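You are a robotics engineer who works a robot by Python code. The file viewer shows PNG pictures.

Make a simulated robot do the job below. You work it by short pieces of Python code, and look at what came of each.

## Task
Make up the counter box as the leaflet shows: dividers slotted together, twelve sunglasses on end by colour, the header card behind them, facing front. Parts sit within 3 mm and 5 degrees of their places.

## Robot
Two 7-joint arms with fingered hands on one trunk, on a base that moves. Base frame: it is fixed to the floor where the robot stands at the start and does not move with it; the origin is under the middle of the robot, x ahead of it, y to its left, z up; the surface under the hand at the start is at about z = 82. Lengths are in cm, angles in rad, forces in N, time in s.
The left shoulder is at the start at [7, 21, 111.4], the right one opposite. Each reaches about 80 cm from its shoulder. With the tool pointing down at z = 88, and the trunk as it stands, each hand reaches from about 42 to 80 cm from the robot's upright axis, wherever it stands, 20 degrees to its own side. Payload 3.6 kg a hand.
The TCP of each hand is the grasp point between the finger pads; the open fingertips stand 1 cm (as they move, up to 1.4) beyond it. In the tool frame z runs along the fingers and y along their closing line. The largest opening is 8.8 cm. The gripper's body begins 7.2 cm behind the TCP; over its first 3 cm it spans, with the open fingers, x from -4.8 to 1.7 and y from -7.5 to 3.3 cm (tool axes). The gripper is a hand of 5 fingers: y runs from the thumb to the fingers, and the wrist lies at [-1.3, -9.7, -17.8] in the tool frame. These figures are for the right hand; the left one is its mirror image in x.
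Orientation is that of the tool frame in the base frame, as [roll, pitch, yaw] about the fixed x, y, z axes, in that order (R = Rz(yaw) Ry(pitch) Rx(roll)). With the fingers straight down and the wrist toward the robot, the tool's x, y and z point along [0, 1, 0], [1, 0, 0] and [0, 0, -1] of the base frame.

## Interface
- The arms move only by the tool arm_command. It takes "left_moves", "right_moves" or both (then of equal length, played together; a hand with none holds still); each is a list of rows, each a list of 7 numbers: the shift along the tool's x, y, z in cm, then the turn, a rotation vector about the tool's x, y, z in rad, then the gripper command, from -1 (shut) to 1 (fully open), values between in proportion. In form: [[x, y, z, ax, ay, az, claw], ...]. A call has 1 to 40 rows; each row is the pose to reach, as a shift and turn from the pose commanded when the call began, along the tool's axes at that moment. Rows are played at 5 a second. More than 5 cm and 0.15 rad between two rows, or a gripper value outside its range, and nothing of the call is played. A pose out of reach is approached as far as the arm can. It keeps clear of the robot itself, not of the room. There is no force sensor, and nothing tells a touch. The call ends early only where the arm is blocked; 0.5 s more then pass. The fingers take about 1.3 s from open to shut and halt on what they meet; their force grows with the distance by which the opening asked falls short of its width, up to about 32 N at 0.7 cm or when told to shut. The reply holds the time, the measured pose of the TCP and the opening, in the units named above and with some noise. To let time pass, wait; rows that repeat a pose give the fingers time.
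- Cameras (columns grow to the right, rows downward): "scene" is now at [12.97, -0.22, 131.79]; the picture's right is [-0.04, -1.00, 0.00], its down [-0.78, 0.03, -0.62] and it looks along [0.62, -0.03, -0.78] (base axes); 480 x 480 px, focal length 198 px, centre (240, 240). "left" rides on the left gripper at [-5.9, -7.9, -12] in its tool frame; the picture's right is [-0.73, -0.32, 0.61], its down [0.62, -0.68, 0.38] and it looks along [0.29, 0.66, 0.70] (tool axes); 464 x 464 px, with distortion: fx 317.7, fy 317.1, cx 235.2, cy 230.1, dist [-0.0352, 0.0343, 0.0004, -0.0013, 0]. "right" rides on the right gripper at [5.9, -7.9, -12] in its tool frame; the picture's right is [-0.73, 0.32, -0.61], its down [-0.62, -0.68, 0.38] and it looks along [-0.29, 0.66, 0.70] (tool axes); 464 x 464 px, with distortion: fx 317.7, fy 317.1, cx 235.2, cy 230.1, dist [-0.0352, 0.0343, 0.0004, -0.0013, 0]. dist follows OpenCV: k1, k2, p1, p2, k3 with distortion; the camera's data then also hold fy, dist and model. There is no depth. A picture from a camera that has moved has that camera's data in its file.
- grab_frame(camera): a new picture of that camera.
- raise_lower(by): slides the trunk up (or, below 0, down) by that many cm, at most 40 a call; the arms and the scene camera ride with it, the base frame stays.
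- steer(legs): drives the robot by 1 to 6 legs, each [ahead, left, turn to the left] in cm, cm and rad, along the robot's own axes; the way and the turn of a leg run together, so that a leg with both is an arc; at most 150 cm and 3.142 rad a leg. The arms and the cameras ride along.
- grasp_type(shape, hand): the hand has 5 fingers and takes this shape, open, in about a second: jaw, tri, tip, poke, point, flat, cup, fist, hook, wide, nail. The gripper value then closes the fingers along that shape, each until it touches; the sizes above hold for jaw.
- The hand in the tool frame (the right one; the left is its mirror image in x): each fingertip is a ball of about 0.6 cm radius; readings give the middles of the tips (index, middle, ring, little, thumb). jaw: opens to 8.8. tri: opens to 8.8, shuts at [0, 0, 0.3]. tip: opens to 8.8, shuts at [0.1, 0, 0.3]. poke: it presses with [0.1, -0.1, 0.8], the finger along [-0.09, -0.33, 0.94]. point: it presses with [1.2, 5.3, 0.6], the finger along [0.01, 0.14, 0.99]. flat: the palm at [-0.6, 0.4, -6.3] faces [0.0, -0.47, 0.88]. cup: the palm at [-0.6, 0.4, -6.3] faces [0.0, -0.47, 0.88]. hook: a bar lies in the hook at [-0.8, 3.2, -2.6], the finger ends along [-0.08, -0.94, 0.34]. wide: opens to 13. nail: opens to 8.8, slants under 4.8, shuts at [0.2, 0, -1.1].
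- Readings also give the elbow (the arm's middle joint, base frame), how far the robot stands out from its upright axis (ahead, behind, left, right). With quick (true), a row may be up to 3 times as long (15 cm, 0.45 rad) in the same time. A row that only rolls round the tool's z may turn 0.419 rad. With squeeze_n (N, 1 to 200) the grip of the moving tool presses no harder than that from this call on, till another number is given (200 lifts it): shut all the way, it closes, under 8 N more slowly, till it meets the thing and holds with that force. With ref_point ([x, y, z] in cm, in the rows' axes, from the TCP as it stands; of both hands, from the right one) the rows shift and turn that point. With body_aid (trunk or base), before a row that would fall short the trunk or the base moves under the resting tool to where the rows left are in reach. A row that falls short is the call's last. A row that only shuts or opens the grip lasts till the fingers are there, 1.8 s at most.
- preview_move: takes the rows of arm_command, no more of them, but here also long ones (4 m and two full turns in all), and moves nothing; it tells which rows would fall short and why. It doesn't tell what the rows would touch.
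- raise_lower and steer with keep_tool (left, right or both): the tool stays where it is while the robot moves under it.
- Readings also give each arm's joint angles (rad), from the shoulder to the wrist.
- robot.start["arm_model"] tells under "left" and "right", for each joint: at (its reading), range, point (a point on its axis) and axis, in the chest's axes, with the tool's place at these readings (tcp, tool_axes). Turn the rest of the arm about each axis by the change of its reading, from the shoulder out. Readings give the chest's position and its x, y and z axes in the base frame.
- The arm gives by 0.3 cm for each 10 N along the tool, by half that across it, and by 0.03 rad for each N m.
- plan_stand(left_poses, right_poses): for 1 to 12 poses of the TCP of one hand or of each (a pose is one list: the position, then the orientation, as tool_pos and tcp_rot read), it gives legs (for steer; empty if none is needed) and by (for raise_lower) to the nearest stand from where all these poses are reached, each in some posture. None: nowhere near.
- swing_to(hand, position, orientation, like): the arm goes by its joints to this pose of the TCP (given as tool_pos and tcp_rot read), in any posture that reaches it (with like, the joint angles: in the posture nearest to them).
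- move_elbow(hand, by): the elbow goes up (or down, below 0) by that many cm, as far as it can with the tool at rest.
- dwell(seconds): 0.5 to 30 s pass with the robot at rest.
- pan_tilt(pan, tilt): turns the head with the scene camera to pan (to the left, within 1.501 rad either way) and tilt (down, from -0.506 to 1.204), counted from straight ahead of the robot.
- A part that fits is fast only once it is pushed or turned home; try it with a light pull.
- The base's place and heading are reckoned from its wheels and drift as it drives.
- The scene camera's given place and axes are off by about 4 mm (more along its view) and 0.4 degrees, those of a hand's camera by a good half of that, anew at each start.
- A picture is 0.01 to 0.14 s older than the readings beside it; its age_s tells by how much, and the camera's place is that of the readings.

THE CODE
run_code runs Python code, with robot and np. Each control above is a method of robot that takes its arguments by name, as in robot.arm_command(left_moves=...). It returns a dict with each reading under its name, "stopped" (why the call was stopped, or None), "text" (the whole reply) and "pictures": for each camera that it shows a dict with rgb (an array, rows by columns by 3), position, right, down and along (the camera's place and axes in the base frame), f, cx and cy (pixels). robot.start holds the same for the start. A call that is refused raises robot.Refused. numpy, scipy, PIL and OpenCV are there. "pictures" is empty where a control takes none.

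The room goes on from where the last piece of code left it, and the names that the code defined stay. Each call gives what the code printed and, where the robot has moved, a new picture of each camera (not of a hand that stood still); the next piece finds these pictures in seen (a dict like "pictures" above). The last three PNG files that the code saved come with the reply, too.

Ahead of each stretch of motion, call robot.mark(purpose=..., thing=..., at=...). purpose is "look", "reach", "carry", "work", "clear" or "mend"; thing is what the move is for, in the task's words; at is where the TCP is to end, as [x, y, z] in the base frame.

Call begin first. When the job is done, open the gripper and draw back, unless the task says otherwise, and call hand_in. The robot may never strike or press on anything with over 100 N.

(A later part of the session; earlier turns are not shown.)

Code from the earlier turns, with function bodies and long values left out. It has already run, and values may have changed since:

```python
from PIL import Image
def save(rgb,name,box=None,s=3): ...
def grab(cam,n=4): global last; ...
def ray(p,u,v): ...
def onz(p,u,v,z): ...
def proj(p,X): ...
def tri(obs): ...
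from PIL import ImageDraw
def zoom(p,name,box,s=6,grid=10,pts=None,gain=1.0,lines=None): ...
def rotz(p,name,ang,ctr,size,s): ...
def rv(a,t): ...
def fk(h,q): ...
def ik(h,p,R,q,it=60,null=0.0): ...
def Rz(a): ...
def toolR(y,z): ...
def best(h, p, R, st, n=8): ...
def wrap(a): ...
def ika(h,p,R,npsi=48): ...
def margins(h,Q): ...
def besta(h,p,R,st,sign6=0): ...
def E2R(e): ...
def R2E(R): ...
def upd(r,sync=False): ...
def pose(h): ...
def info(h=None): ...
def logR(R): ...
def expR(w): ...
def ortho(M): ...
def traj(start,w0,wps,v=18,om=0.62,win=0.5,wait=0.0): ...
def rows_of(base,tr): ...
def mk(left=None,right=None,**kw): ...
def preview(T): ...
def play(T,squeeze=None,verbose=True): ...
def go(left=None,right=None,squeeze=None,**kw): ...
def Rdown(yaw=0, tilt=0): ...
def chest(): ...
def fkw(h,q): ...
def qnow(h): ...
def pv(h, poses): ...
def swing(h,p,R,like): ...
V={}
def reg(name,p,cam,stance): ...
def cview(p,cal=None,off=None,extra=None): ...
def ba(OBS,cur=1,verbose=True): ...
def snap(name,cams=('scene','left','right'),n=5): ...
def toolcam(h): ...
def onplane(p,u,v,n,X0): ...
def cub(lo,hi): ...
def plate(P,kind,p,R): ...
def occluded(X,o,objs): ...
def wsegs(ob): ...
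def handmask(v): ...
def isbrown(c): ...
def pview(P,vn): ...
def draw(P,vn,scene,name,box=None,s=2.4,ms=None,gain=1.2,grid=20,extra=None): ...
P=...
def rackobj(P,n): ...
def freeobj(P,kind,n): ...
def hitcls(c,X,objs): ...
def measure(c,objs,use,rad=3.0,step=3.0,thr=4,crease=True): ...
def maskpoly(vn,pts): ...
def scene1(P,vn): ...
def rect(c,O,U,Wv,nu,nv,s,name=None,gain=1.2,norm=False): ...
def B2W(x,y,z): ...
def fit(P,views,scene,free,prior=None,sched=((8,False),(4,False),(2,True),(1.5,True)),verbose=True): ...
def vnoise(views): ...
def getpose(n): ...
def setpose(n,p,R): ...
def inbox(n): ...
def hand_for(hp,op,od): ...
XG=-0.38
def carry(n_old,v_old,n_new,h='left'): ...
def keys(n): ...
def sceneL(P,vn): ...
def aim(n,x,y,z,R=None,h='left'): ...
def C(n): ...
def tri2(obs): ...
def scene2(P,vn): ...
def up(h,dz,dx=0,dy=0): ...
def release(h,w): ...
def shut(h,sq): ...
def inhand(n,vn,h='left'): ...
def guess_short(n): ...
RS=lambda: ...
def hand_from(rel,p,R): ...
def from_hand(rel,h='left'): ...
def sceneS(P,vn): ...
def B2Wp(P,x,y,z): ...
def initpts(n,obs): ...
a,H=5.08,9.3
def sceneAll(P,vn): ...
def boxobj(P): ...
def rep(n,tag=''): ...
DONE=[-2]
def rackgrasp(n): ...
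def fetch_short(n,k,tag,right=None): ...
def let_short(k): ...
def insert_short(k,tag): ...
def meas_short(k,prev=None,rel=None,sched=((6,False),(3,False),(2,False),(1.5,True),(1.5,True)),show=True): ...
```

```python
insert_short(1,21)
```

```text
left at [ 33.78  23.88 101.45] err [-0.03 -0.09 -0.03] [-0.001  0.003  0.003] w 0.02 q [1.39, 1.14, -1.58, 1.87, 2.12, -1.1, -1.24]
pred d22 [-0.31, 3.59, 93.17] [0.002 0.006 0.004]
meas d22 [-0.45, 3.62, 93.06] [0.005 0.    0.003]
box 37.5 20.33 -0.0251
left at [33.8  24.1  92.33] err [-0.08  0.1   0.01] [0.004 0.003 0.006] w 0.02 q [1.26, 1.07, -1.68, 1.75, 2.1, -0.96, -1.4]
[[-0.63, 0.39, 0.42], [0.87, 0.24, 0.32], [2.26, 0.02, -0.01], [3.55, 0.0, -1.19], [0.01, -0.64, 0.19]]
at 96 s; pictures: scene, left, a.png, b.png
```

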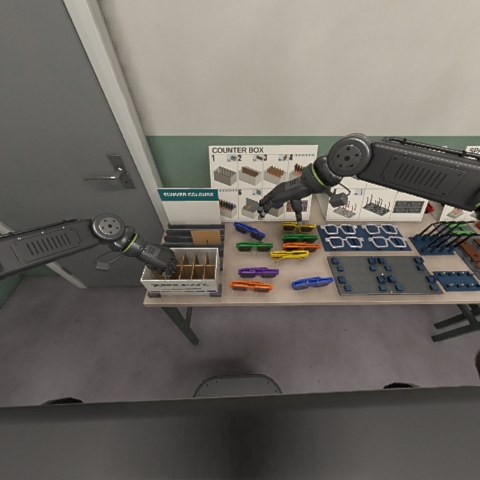

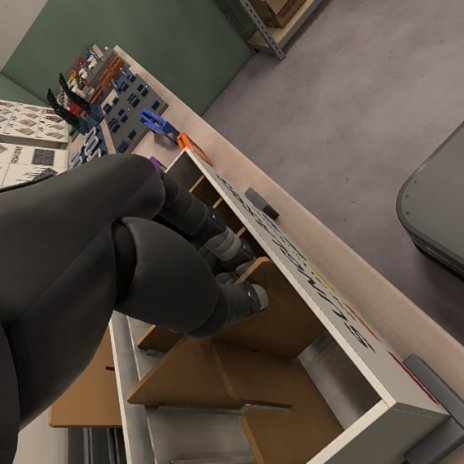

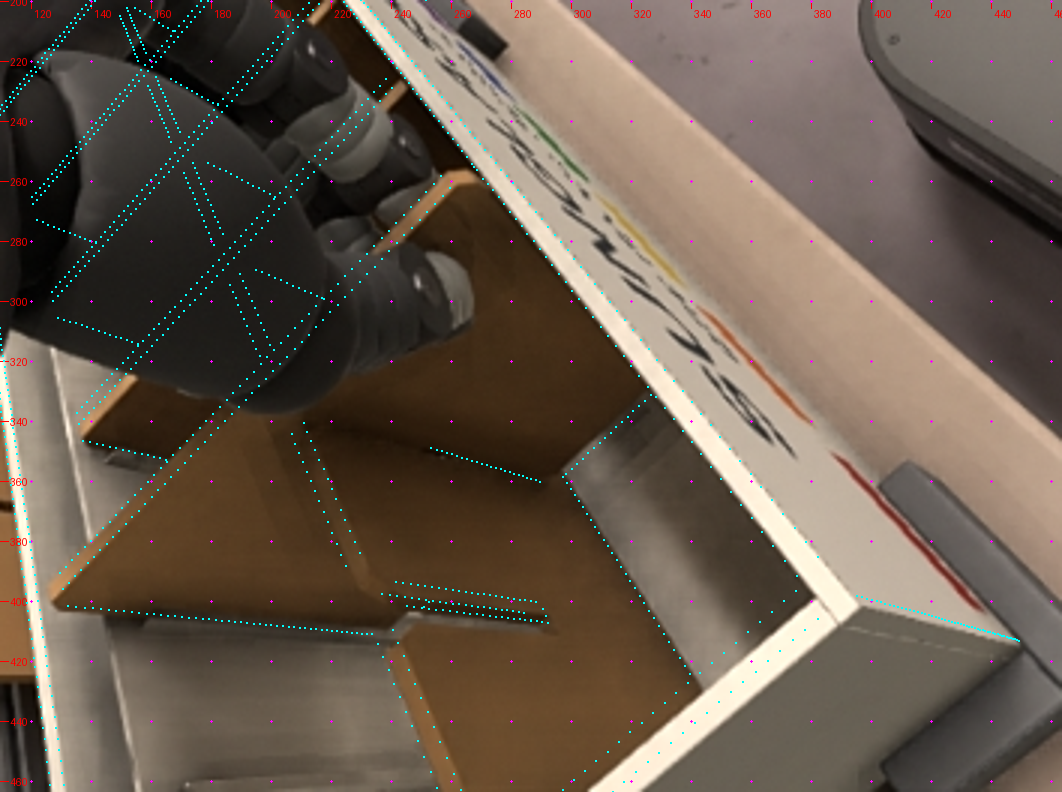

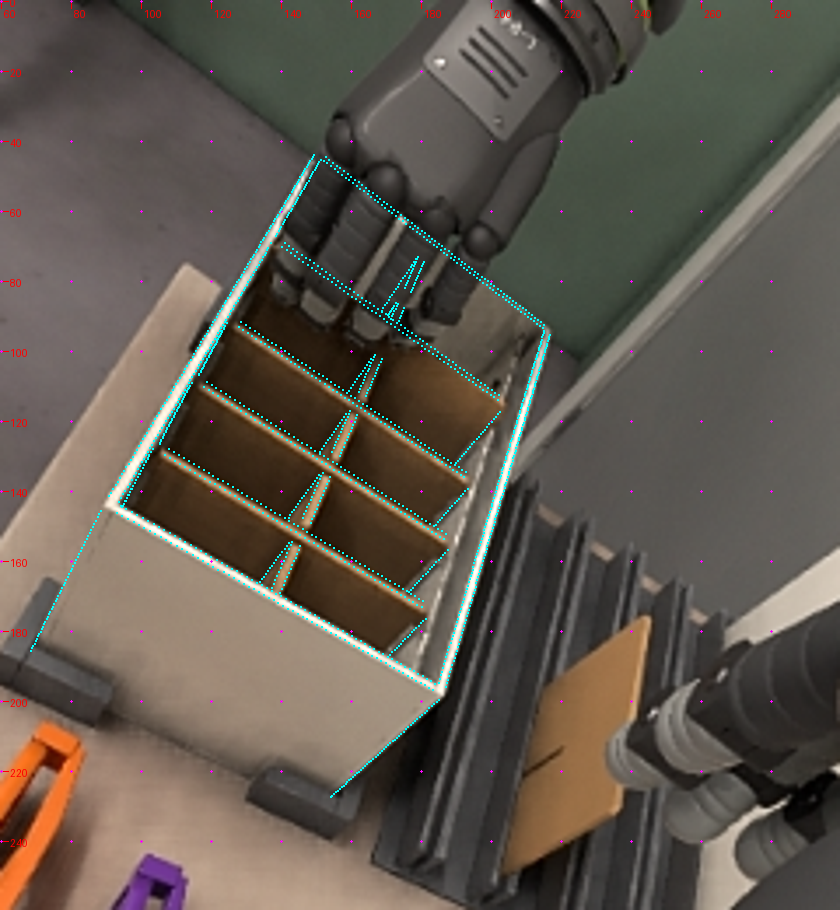

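```python
let_short(1)
Rrel=ortho(inhand('d22','L22')[1]+inhand('d16','L16')[1]+inhand('d19','L19')[1])
fetch_short('s2r',2,24)
```

```text
left at [33.86 24.07 92.32] err [-0.02  0.07  0.  ] [ 0.006 -0.     0.005] w 1.41 q [1.25, 1.07, -1.68, 1.75, 2.1, -0.96, -1.4]
left at [51.15 10.86 91.13] err [ 0.07  0.04 -0.12] [-0.004  0.005 -0.002] w 1.44 q [1.29, 0.45, -1.71, 1.49, 0.68, -1.05, 1.32]
left at [51.15 10.84 91.15] err [ 0.07  0.02 -0.1 ] [-0.002  0.003 -0.004] w 0.0 q [1.29, 0.45, -1.71, 1.49, 0.68, -1.04, 1.32]
[[-0.53, 0.33, 0.31], [0.9, 0.45, 0.26], [2.36, 0.3, 0.12], [3.53, 0.06, -1.02], [0.03, -0.77, 0.15]]
left at [ 34.23  27.4  102.4 ] err [ 0.17 -0.08  0.08] [-0.002  0.001  0.002] w 0.0 q [1.43, 1.2, -1.57, 1.84, 2.15, -1.17, -1.28]
[[-0.54, 0.43, 0.4], [0.9, 0.37, 0.21], [2.33, 0.26, 0.08], [3.46, -0.01, -1.15], [0.05, -0.71, 0.16]]
pred d24 [-0.22, 7.11, 93.98] [-0.002  0.001  0.002]
meas d24 [0.01, 6.91, 93.83] [-0.018 -0.017 -0.036]
box 37.48 20.35 -0.0263
at 109 s; pictures: scene, left, a.png, b.png
```

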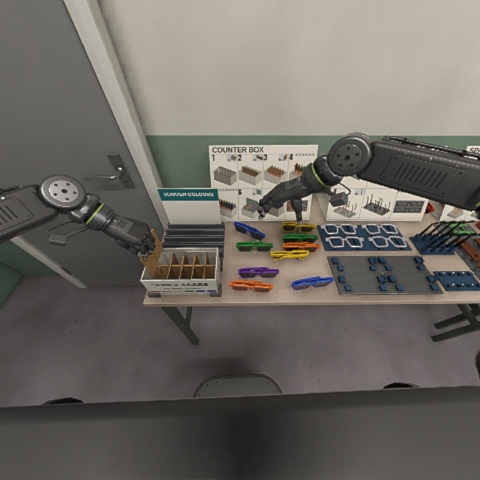

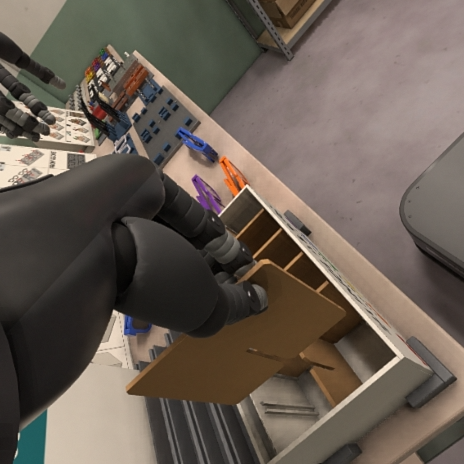

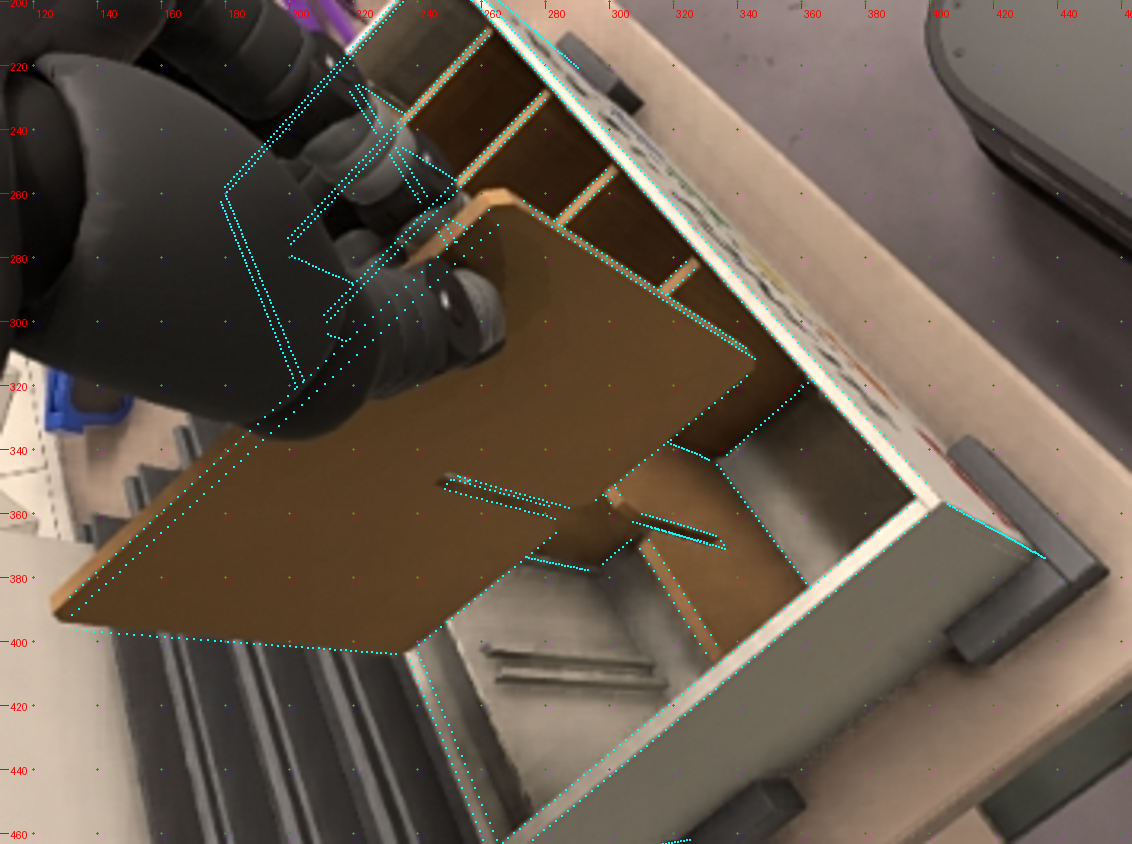

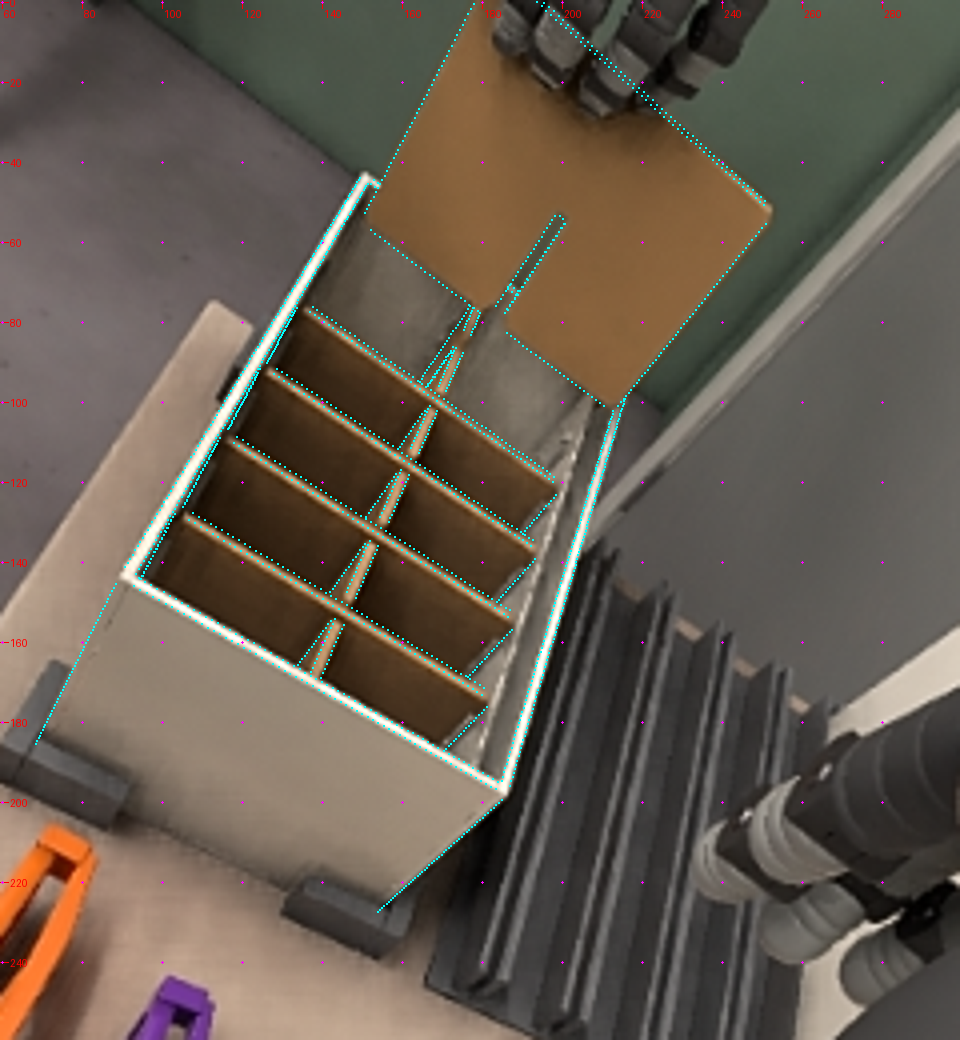

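```python
for i in range(6): P[f'L24_{i}']=0
initpts('d24',[('L24',(-.15,-a,0.07),(346,312)),('L24',(-.15,a,0.07),(235,404)),('L24',(0,a,H),(125.5,391)),('L24',(0,-a,H),(266,260)),('L24',(-.15,0,4.68),(247,348)),
('R24',(.15,-a,.07),(150,55)),('R24',(.15,a,.07),(213,102)),('R24',(0,a,H),(252,52)),('R24',(.15,0,4.68),(199.5,53.5))]); rep('d24')
fit(P,{v+'24':['box','l','s']+[f'p{j}' for j in DONE] for v in 'LR'},sceneS,keys('d24'),sched=((3,False),(2,True),(1.5,True),(1.5,True))); rep('d24')
draw(P,'L24',sceneS,'a.png',(110,200,464,464),3.2); draw(P,'R24',sceneS,'b.png',(60,0,300,260),4)
```

```text
init res 1.7
 d24 [0.04, 6.99, 93.91] [-0.008 -0.019 -0.025]
{'L24': (540, 0.13), 'R24': (599, 0.2)}
d24_x=37.639(0.017) d24_y=27.350(0.015) d24_z=94.043(0.023) d24_a=0.012(0.003) d24_b=-0.005(0.004) d24_c=-1.636(0.003)
 d24 [-0.02, 7.0, 94.04] [ 0.005 -0.011 -0.039]
at 109 s; pictures: a.png, b.png
```

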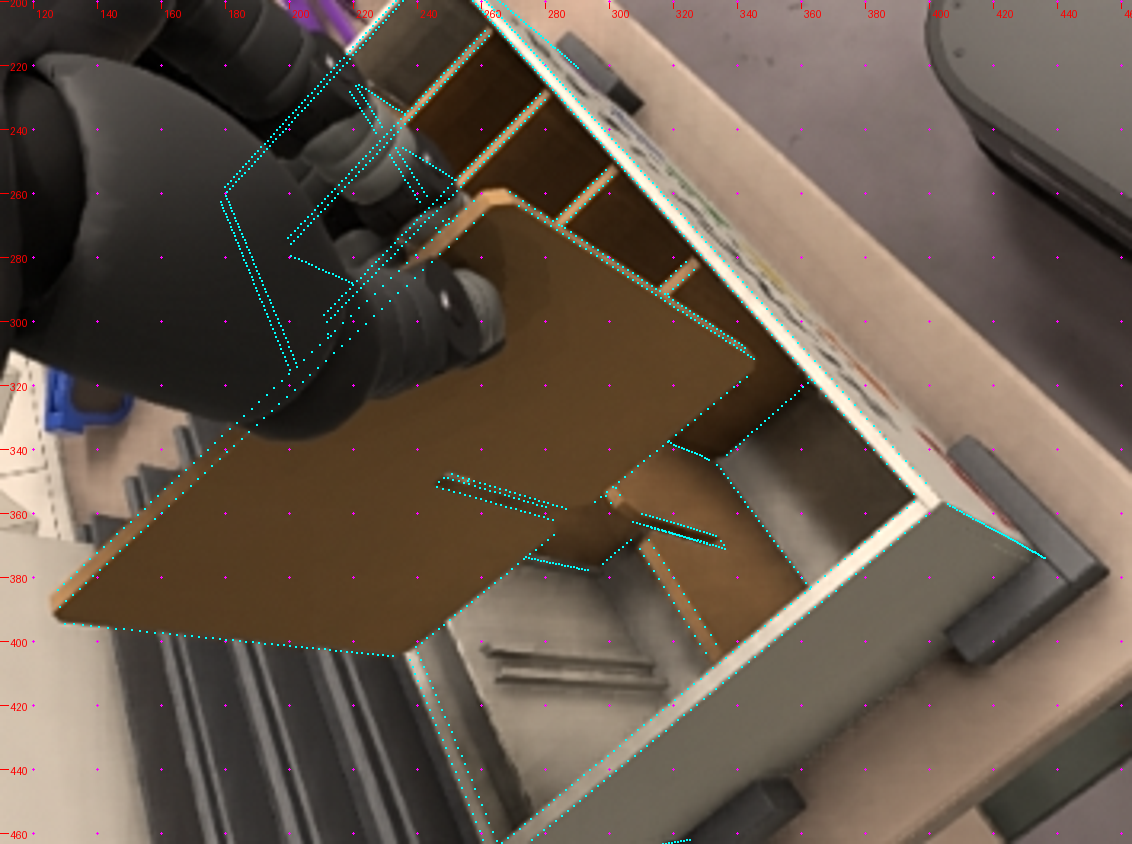

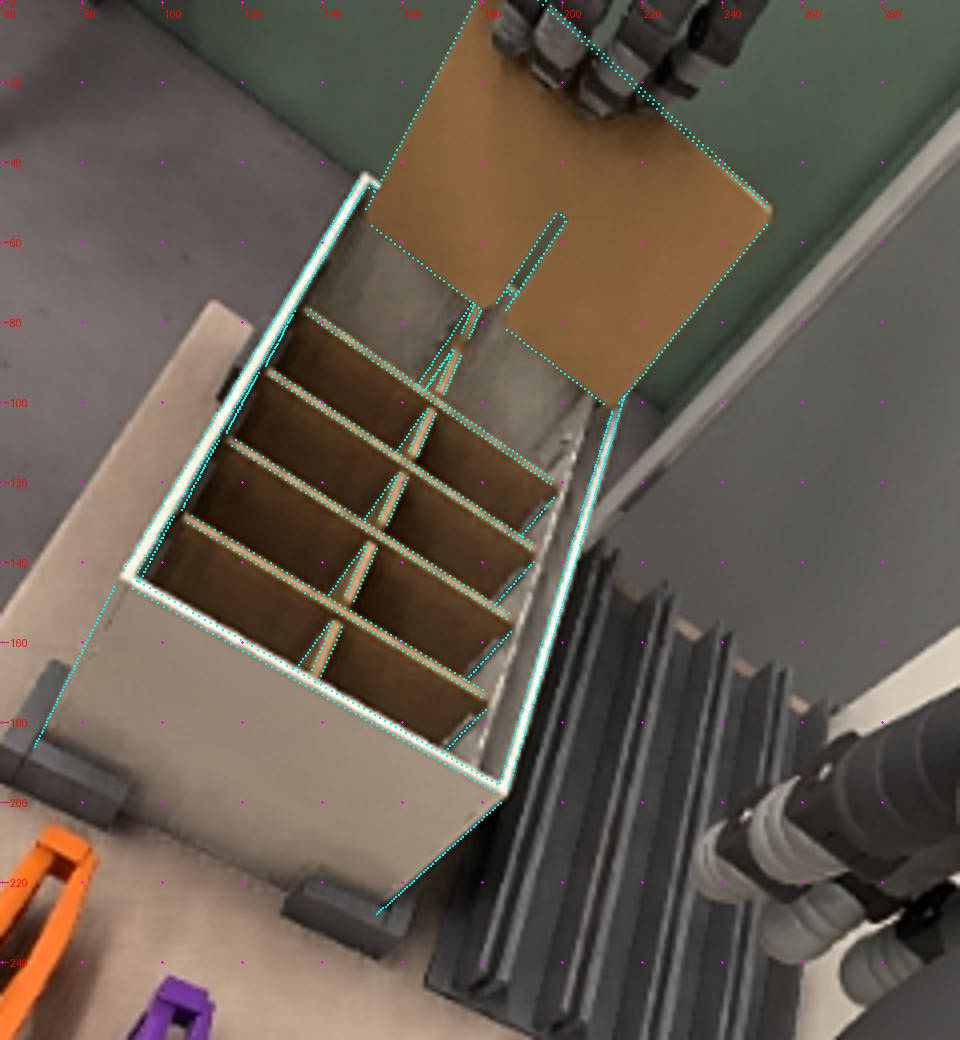

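```python
insert_short(2,24)
```

```text
left at [ 33.81  27.6  101.44] err [ 0.01  0.01 -0.02] [ 0.002 -0.001 -0.003] w 0.0 q [1.4, 1.22, -1.58, 1.85, 2.13, -1.13, -1.26]
pred d25 [-0.53, 7.3, 93.05] [ 0.004 -0.002 -0.005]
meas d25 [-0.43, 7.29, 92.97] [ 0.007 -0.003 -0.004]
box 37.47 20.33 -0.0261
left at [33.87 27.51 92.41] err [ 0.   -0.04  0.  ] [-0.002 -0.002  0.004] w 0.0 q [1.21, 1.14, -1.61, 1.73, 2.11, -0.99, -1.42]
[[-0.54, 0.43, 0.4], [0.9, 0.37, 0.21], [2.33, 0.26, 0.08], [3.46, -0.01, -1.15], [0.05, -0.71, 0.16]]
at 112 s; pictures: scene, left, a.png, b.png
```

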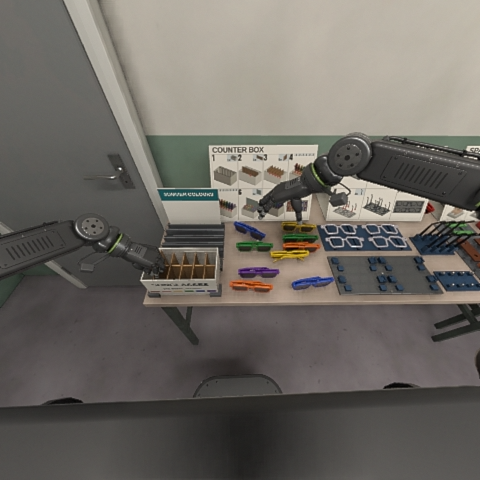

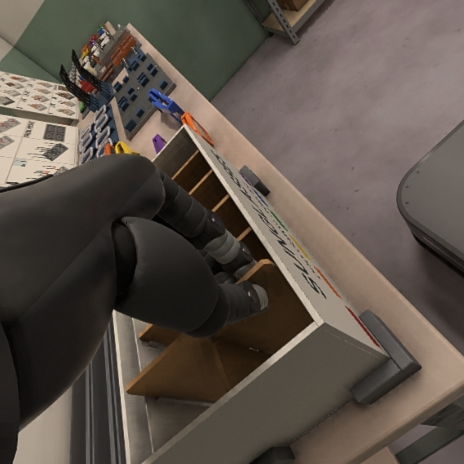

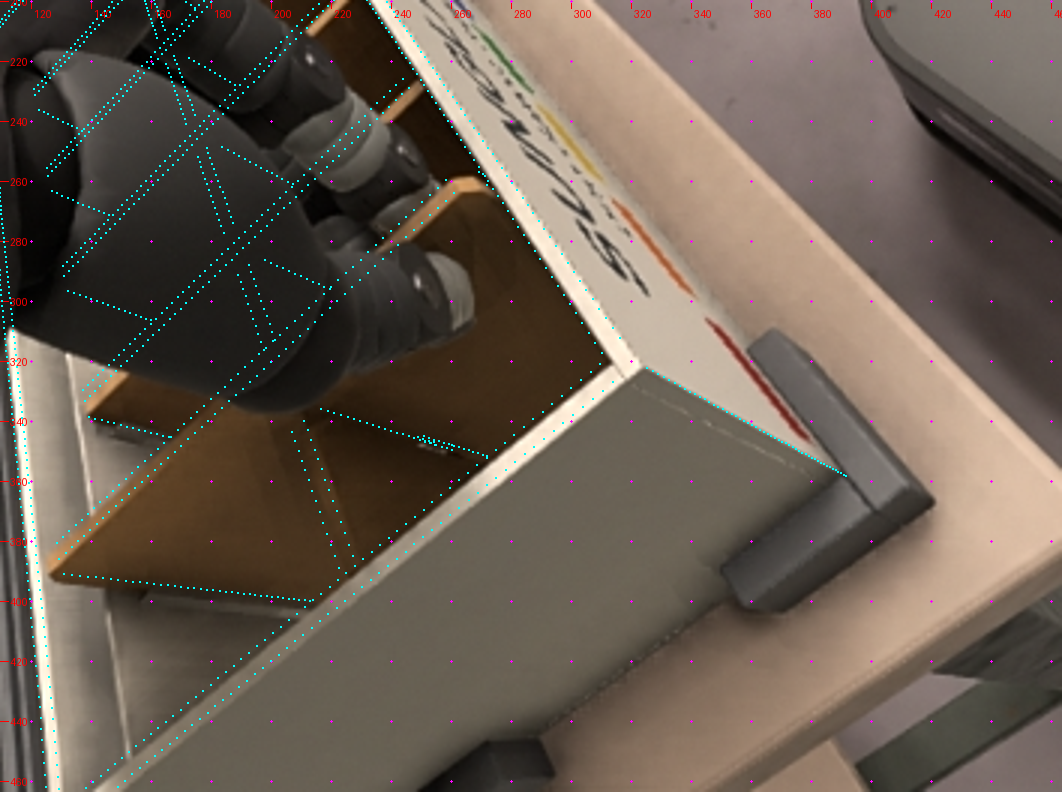

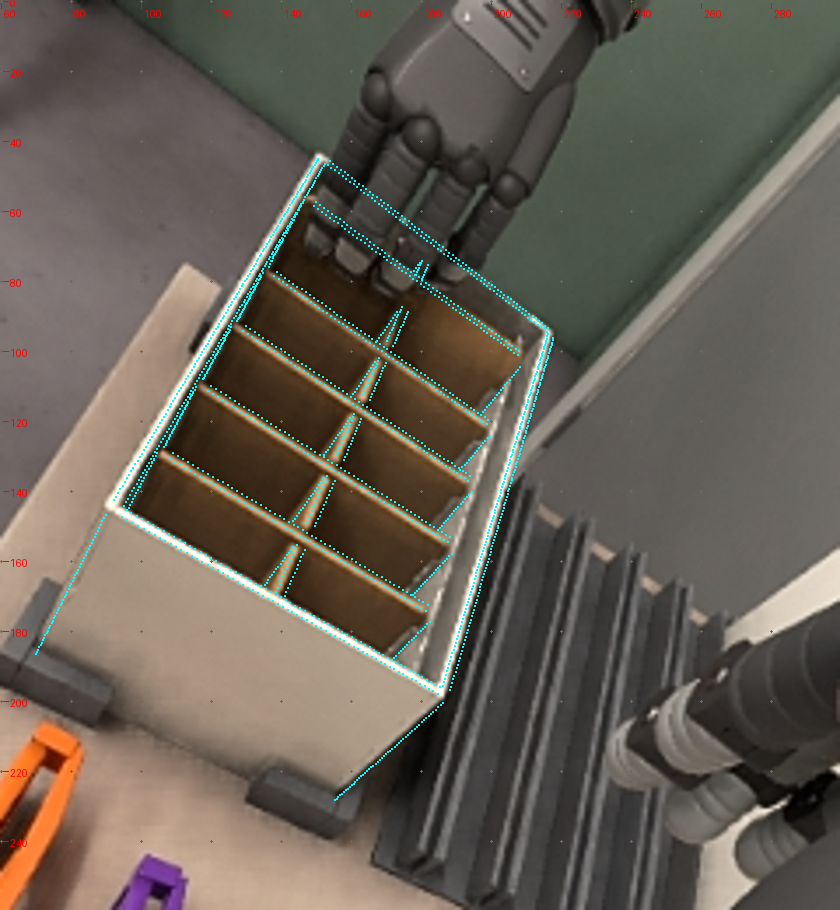

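```python
let_short(2)
snap('27',n=5)
zoom(V['L9'],'a.png',(260,0,464,110),6,gain=1.2)
zoom(V['R2'],'b.png',(0,220,210,464),4.7,gain=1.15)
zoom(V['L7'],'c.png',(310,20,464,170),7,gain=1.2)
```

```text
left at [33.88 27.51 92.4 ] err [ 0.01 -0.04 -0.01] [-0.002 -0.002  0.004] w 1.48 q [1.21, 1.14, -1.61, 1.73, 2.11, -0.99, -1.42]
at 114 s; pictures: scene, left, a.png, b.png, c.png
```

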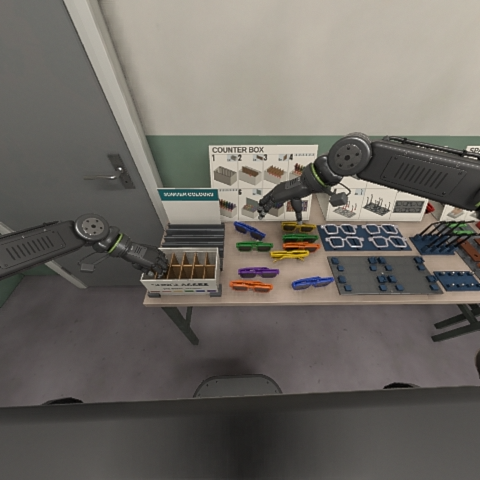

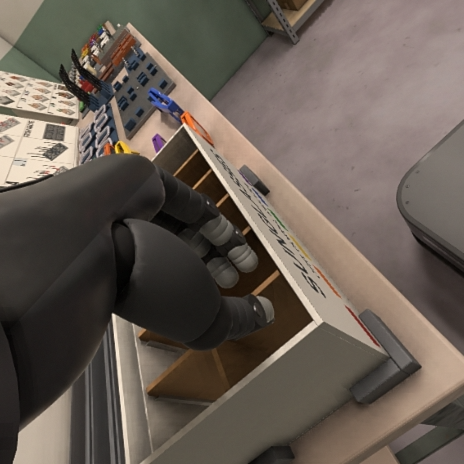

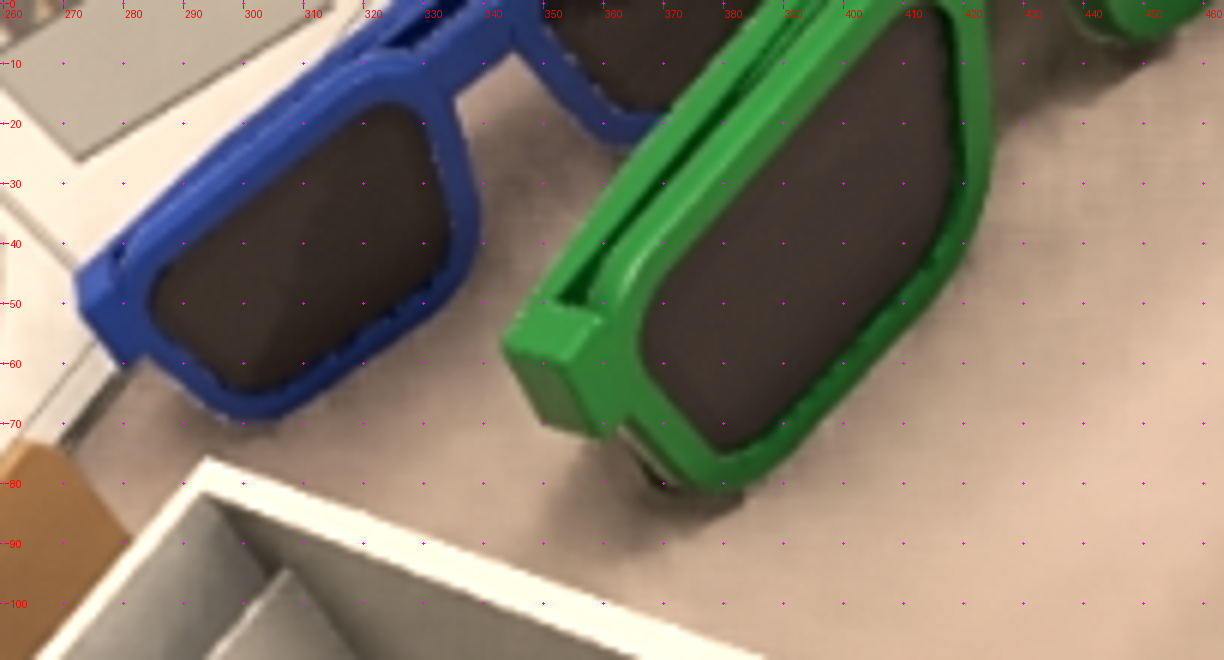

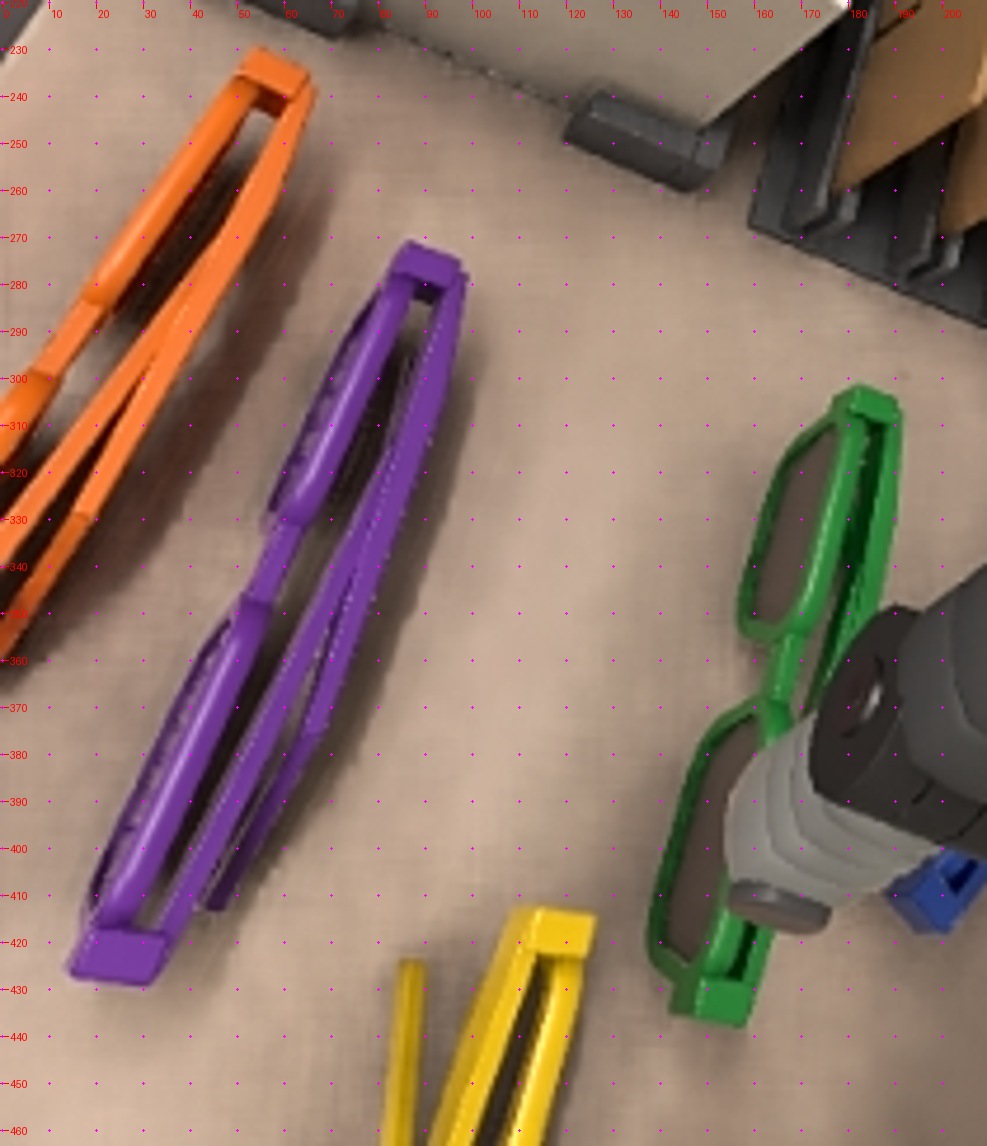

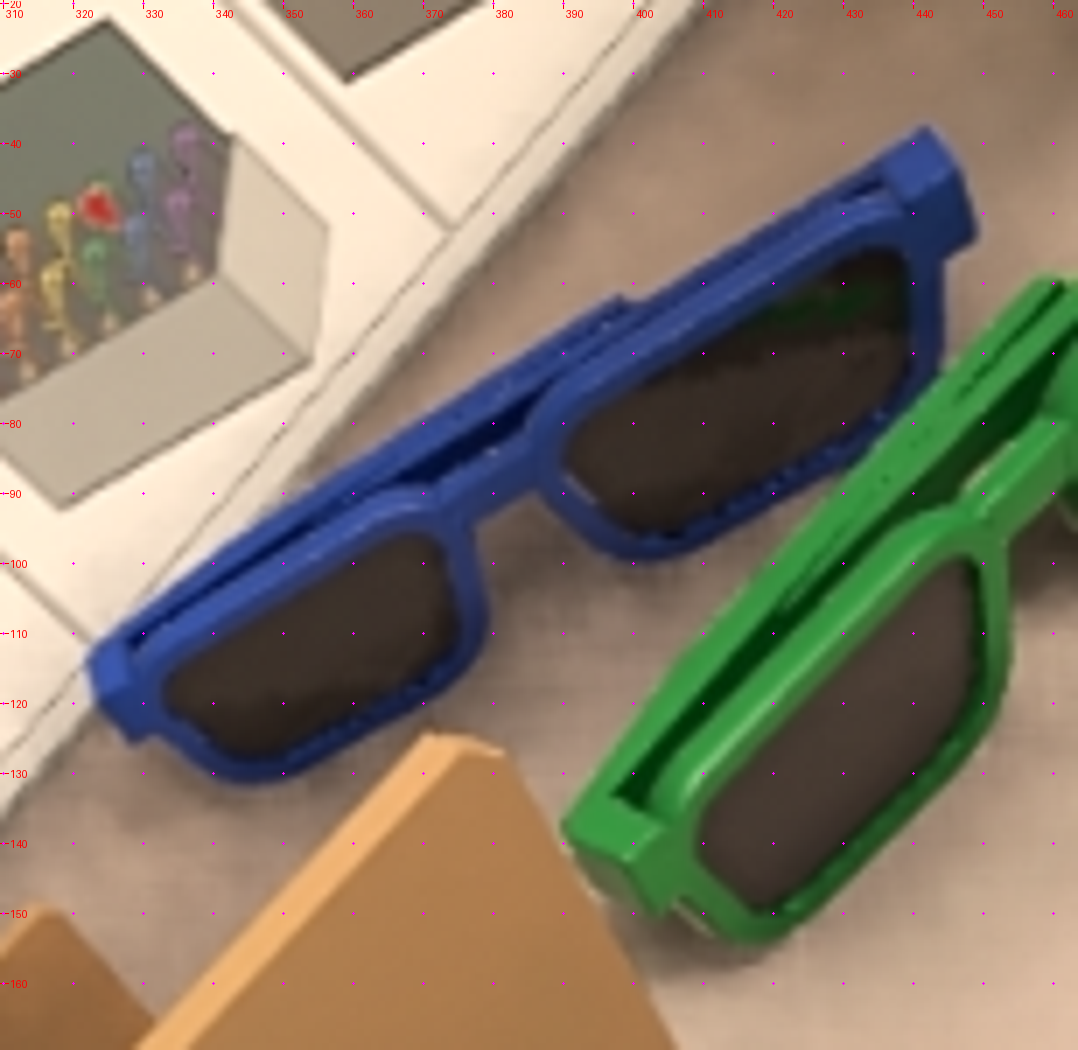

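```python
zoom(V['R27'],'a.png',(0,195,230,464),4.3,gain=1.15)
zoom(V['L18'],'b.png',(170,110,300,250),8,gain=1.15)
zoom(V['L11'],'c.png',(195,145,345,295),7,gain=1.15)
print(C('R2')['position'],C('R27')['position'],C('R1')['position'],C('R0')['position'])
```

```text
[ 32.37147983 -10.01768113 120.36162937] [ 31.85406227 -14.01286193 121.39012108] [ 39.06728054  -1.26895873 137.96023758] [ 47.89072657  -5.30772116 123.14039089]
at 114 s; pictures: a.png, b.png, c.png
```

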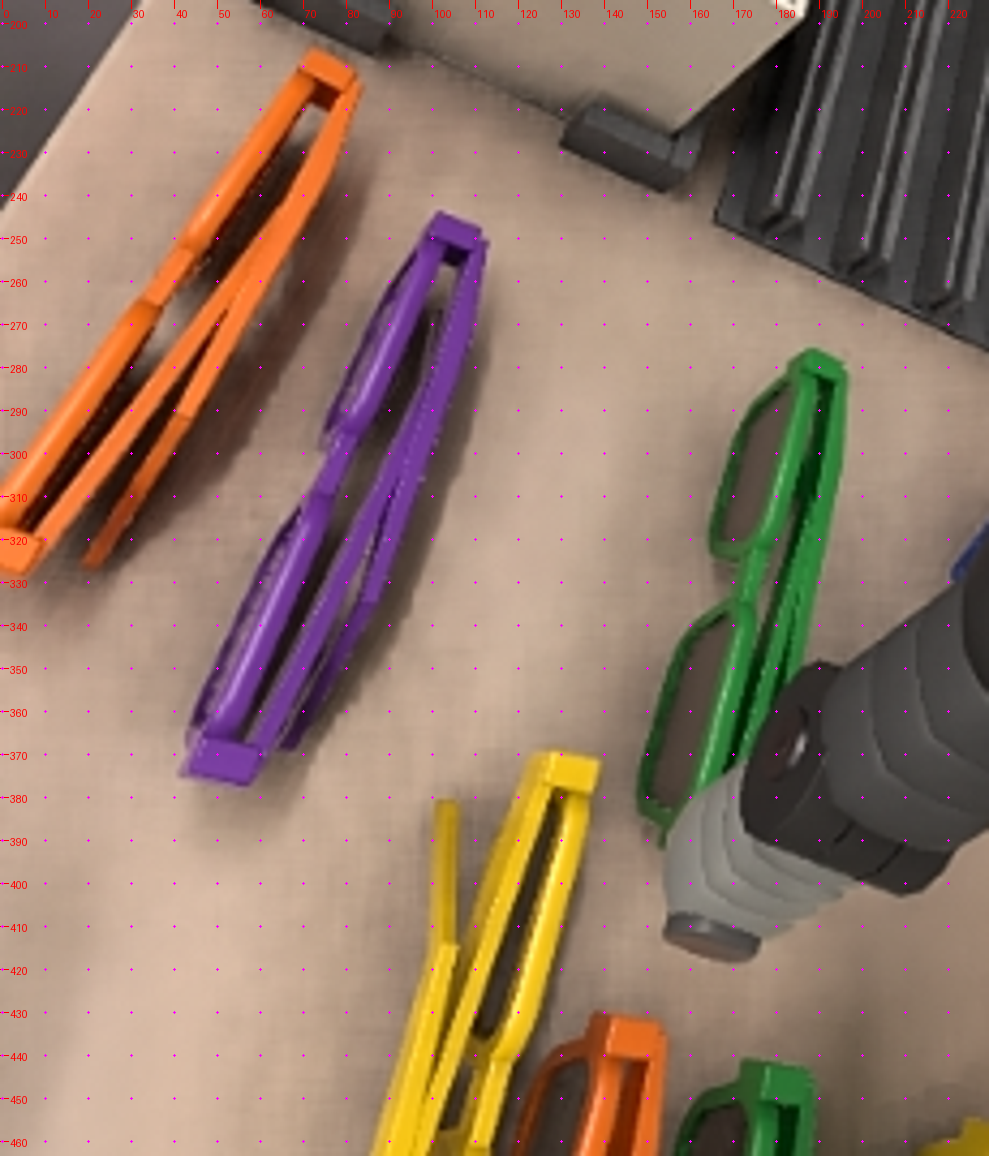

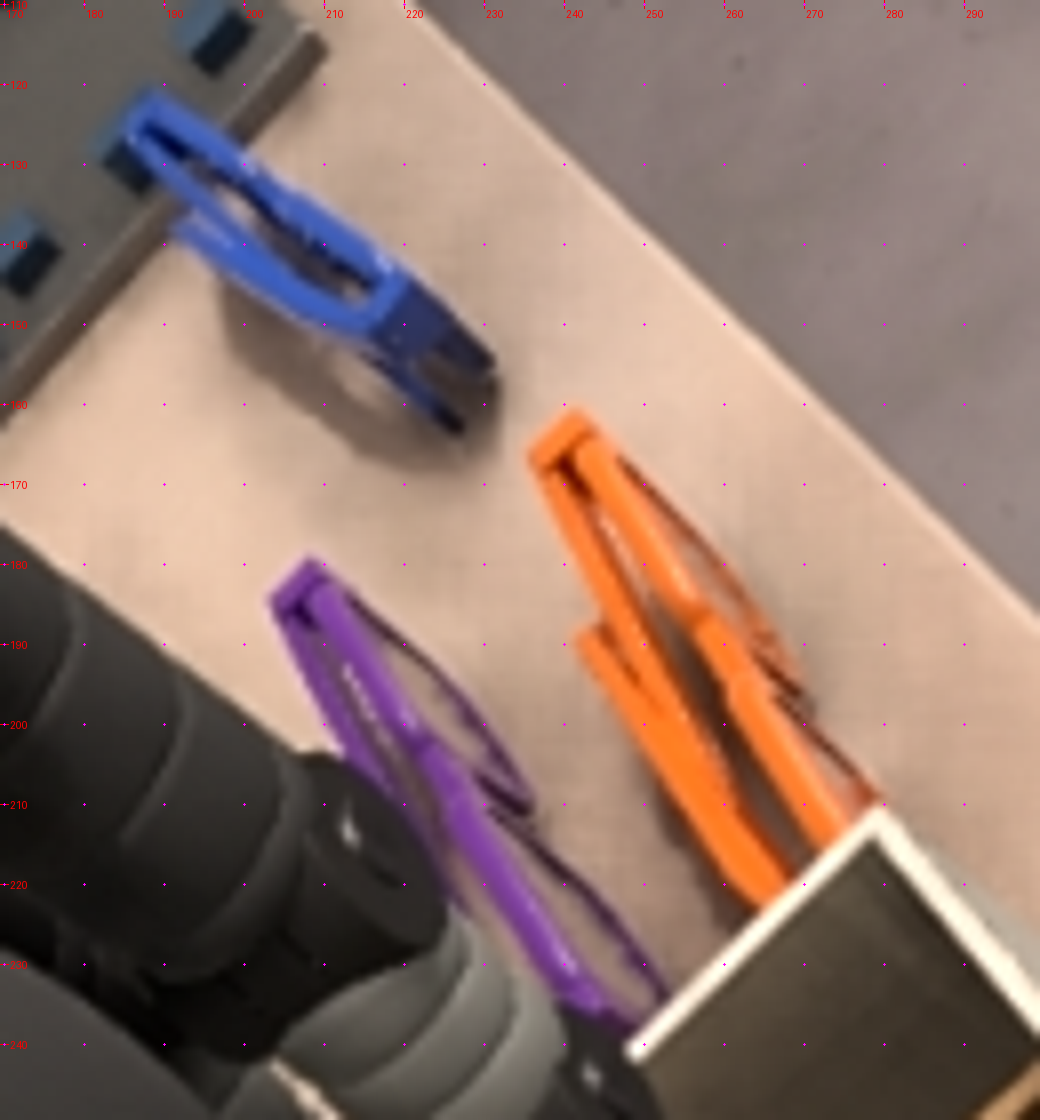

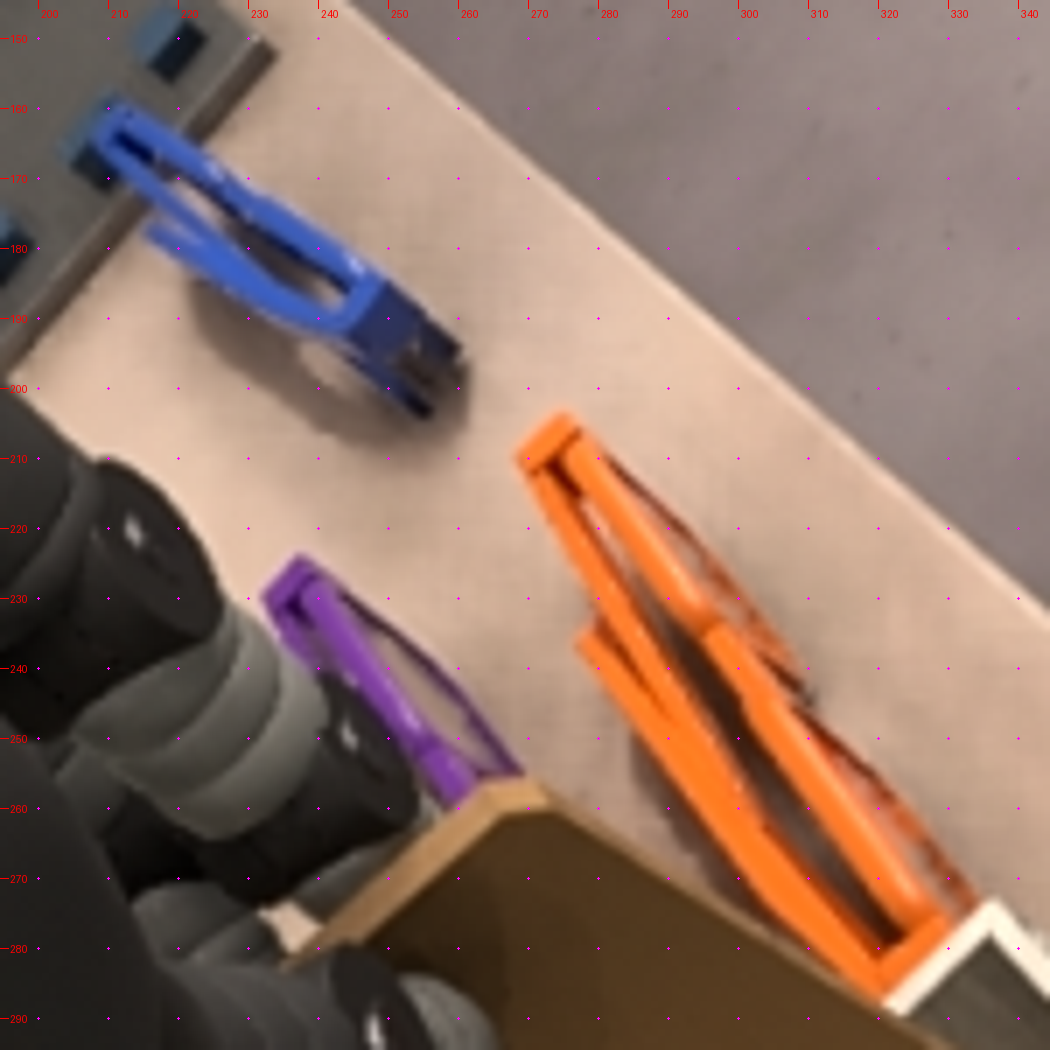

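```python
G={}
for n,o in dict(
 pRof=dict(R2=(16,427),R27=(44,375.5),L18=(208.3,179),L11=(237.5,223.5)),
 pRob=dict(R2=(31,428.7),R27=(57,377),L18=(203.3,184.5),L11=(232.2,229.5)),
 pLof=dict(R2=(87,270.5),R27=(101.7,243.5),S0=(224,273.5)),
 pLob=dict(R2=(97.5,275),R27=(111.3,247.5),S0=(224,271)),
 oRof=dict(R27=(-2,325),L18=(241.3,160.3),L11=(275,203.3)),
 oRob=dict(R27=(5,327.5),L18=(235.3,166.3),L11=(268.3,210)),
 oBend=dict(R27=(44.3,292),R2=(20,330),L18=(241.3,189.7),L11=(276.7,236.3)),
 gLof=dict(R2=(181.5,301.5),R27=(188,275.5),L9=(353.5,60),L7=(399.3,143.5)),
 gLob=dict(R2=(190,304.5),R27=(195.5,279),L9=(343,57),L7=(389.5,138)),
 gLofb=dict(R2=(177,305),R27=(183.3,279),L9=(359,72.5),L7=(403.3,151)),
 gRof=dict(R2=(147.5,437),R0=(20,426.5),R1=(80,363)),
 gRob=dict(R2=(158,437.7),R0=(32,412),R1=(86,356)),
 yLob=dict(R2=(111,412.5),R27=(124.7,369.3),R1=(53.5,386)),
 yLof=dict(R2=(126,414.3),R27=(138.7,371),R1=(60,376.5)),
 yTip=dict(R2=(87,424),R27=(103.3,381),R1=(49.5,398.5),S0=(271,262)),
 yBend=dict(R27=(103.5,414.5),R1=(76,408),S0=(281,255)),
 bLofb=dict(L9=(280,61),L7=(328.5,125.5),R1=(48,246)),
 bRofb=dict(L7=(449,54),R1=(83,324),R0=(31,358)),
 ).items():
    X,e=tri2(o);G[n]=X;print(n,X.round(2),np.abs(e).max())
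print('tip at table',onz(C('R27'),20,326,82.6),onz(C('R2'),44,413,82.6),onz(C('R27'),66,369,82.6))
```

```text
pRof [ 36.68 -11.21  86.4 ] 1.0
pRob [ 37.79 -11.18  86.43] 1.0
pLof [36.93  2.44 87.39] 1.7
pLob [38.09  2.58 86.82] 0.8
oRof [31.23 -8.13 86.43] 4.2
oRob [32.23 -8.18 86.48] 1.6
oBend [33.83 -4.21 86.08] 1.0
gLof [48.4   3.17 86.39] 0.6
gLob [49.58  3.11 86.5 ] 0.8
gLofb [48.55  3.12 84.99] 1.4
gRof [ 48.1  -10.54  85.86] 3.8
gRob [ 49.26 -10.61  85.87] 2.2
yLob [44.3  -9.2  84.73] 0.9
yLof [45.56 -9.13 85.44] 1.3
yTip [ 43.07 -10.4   82.47] 2.0
yBend [ 43.29 -13.31  85.44] 2.0
bLofb [59.75  3.9  85.2 ] 0.4
bRofb [52.79 -7.67 85.07] 2.8
tip at table [33.26713462 -7.09333145 82.6       ] [ 38.95274473 -10.03876674  82.6       ] [ 38.88552989 -10.01399777  82.6       ]
at 114 s; pictures: none, as the robot has not moved
```

```python
def gridim(im,s,x0=0,y0=0,sx=1,sy=1):
    I=Image.fromarray(im);d=ImageDraw.Draw(I)
    for i in range(im.shape[1]//s+1):
        d.text((i*s+2,0),str(x0+sx*i),fill=(255,0,0))
        for j in range(im.shape[0]//s+1): d.line([i*s-2,j*s,i*s+2,j*s],fill=(0,255,255));d.line([i*s,j*s-2,i*s,j*s+2],fill=(0,255,255))
    for j in range(im.shape[0]//s+1): d.text((0,j*s+2),str(y0+sy*j),fill=(255,0,0))
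    return np.array(I)
Og=np.array([48.3,-3.72,0]);Rg=Rz(-.022)
ims=[gridim(rect(C(v),Og+Rg@[0,8,87.5],-Rg[:,1],[0,0,-1],16,6,70),70,8,87.5,-1,-1) for v in('L6','L9')]
Ob=np.array([56.3,-1.9,0]);Rb_=Rz(-.54)
ims.append(gridim(rect(C('L7'),Ob+Rb_@[0,8,87.5],-Rb_[:,1],[0,0,-1],16,6,70),70,8,87.5,-1,-1))
Image.fromarray(np.concatenate(ims,0)).save('a.png')
Op=np.array([36.8,-4.35,0]);Rp=Rz(-.022)
ims=[gridim(rect(C(v),O+R@[4,8,86.4],-R[:,1],-R[:,0],16,5,70),70,8,4,-1,-1) for v,O,R in(('R2',Op,Rp),('R1',Og,Rg),('R0',np.array([52,-21.8,0]),Rg))]
Image.fromarray(np.concatenate(ims,0)).save('b.png')
Oy=np.array([45.3,-16,0]);Ry_=Rz(np.pi-.02)
ims=[gridim(rect(C('S0'),Oy+Ry_@[2.1,-8,87.5],Ry_[:,1],[0,0,-1],16,6,70),70,-8,87.5,1,-1),gridim(rect(C('L2'),np.array([69.6,30.5,87.5]),[0,-1,0],[0,0,-1],16,6,70,gain=1.8),70,0,87.5,1,-1)]
Image.fromarray(np.concatenate(ims,0)).save('c.png')
```

```text
at 114 s; pictures: a.png, b.png, c.png
```

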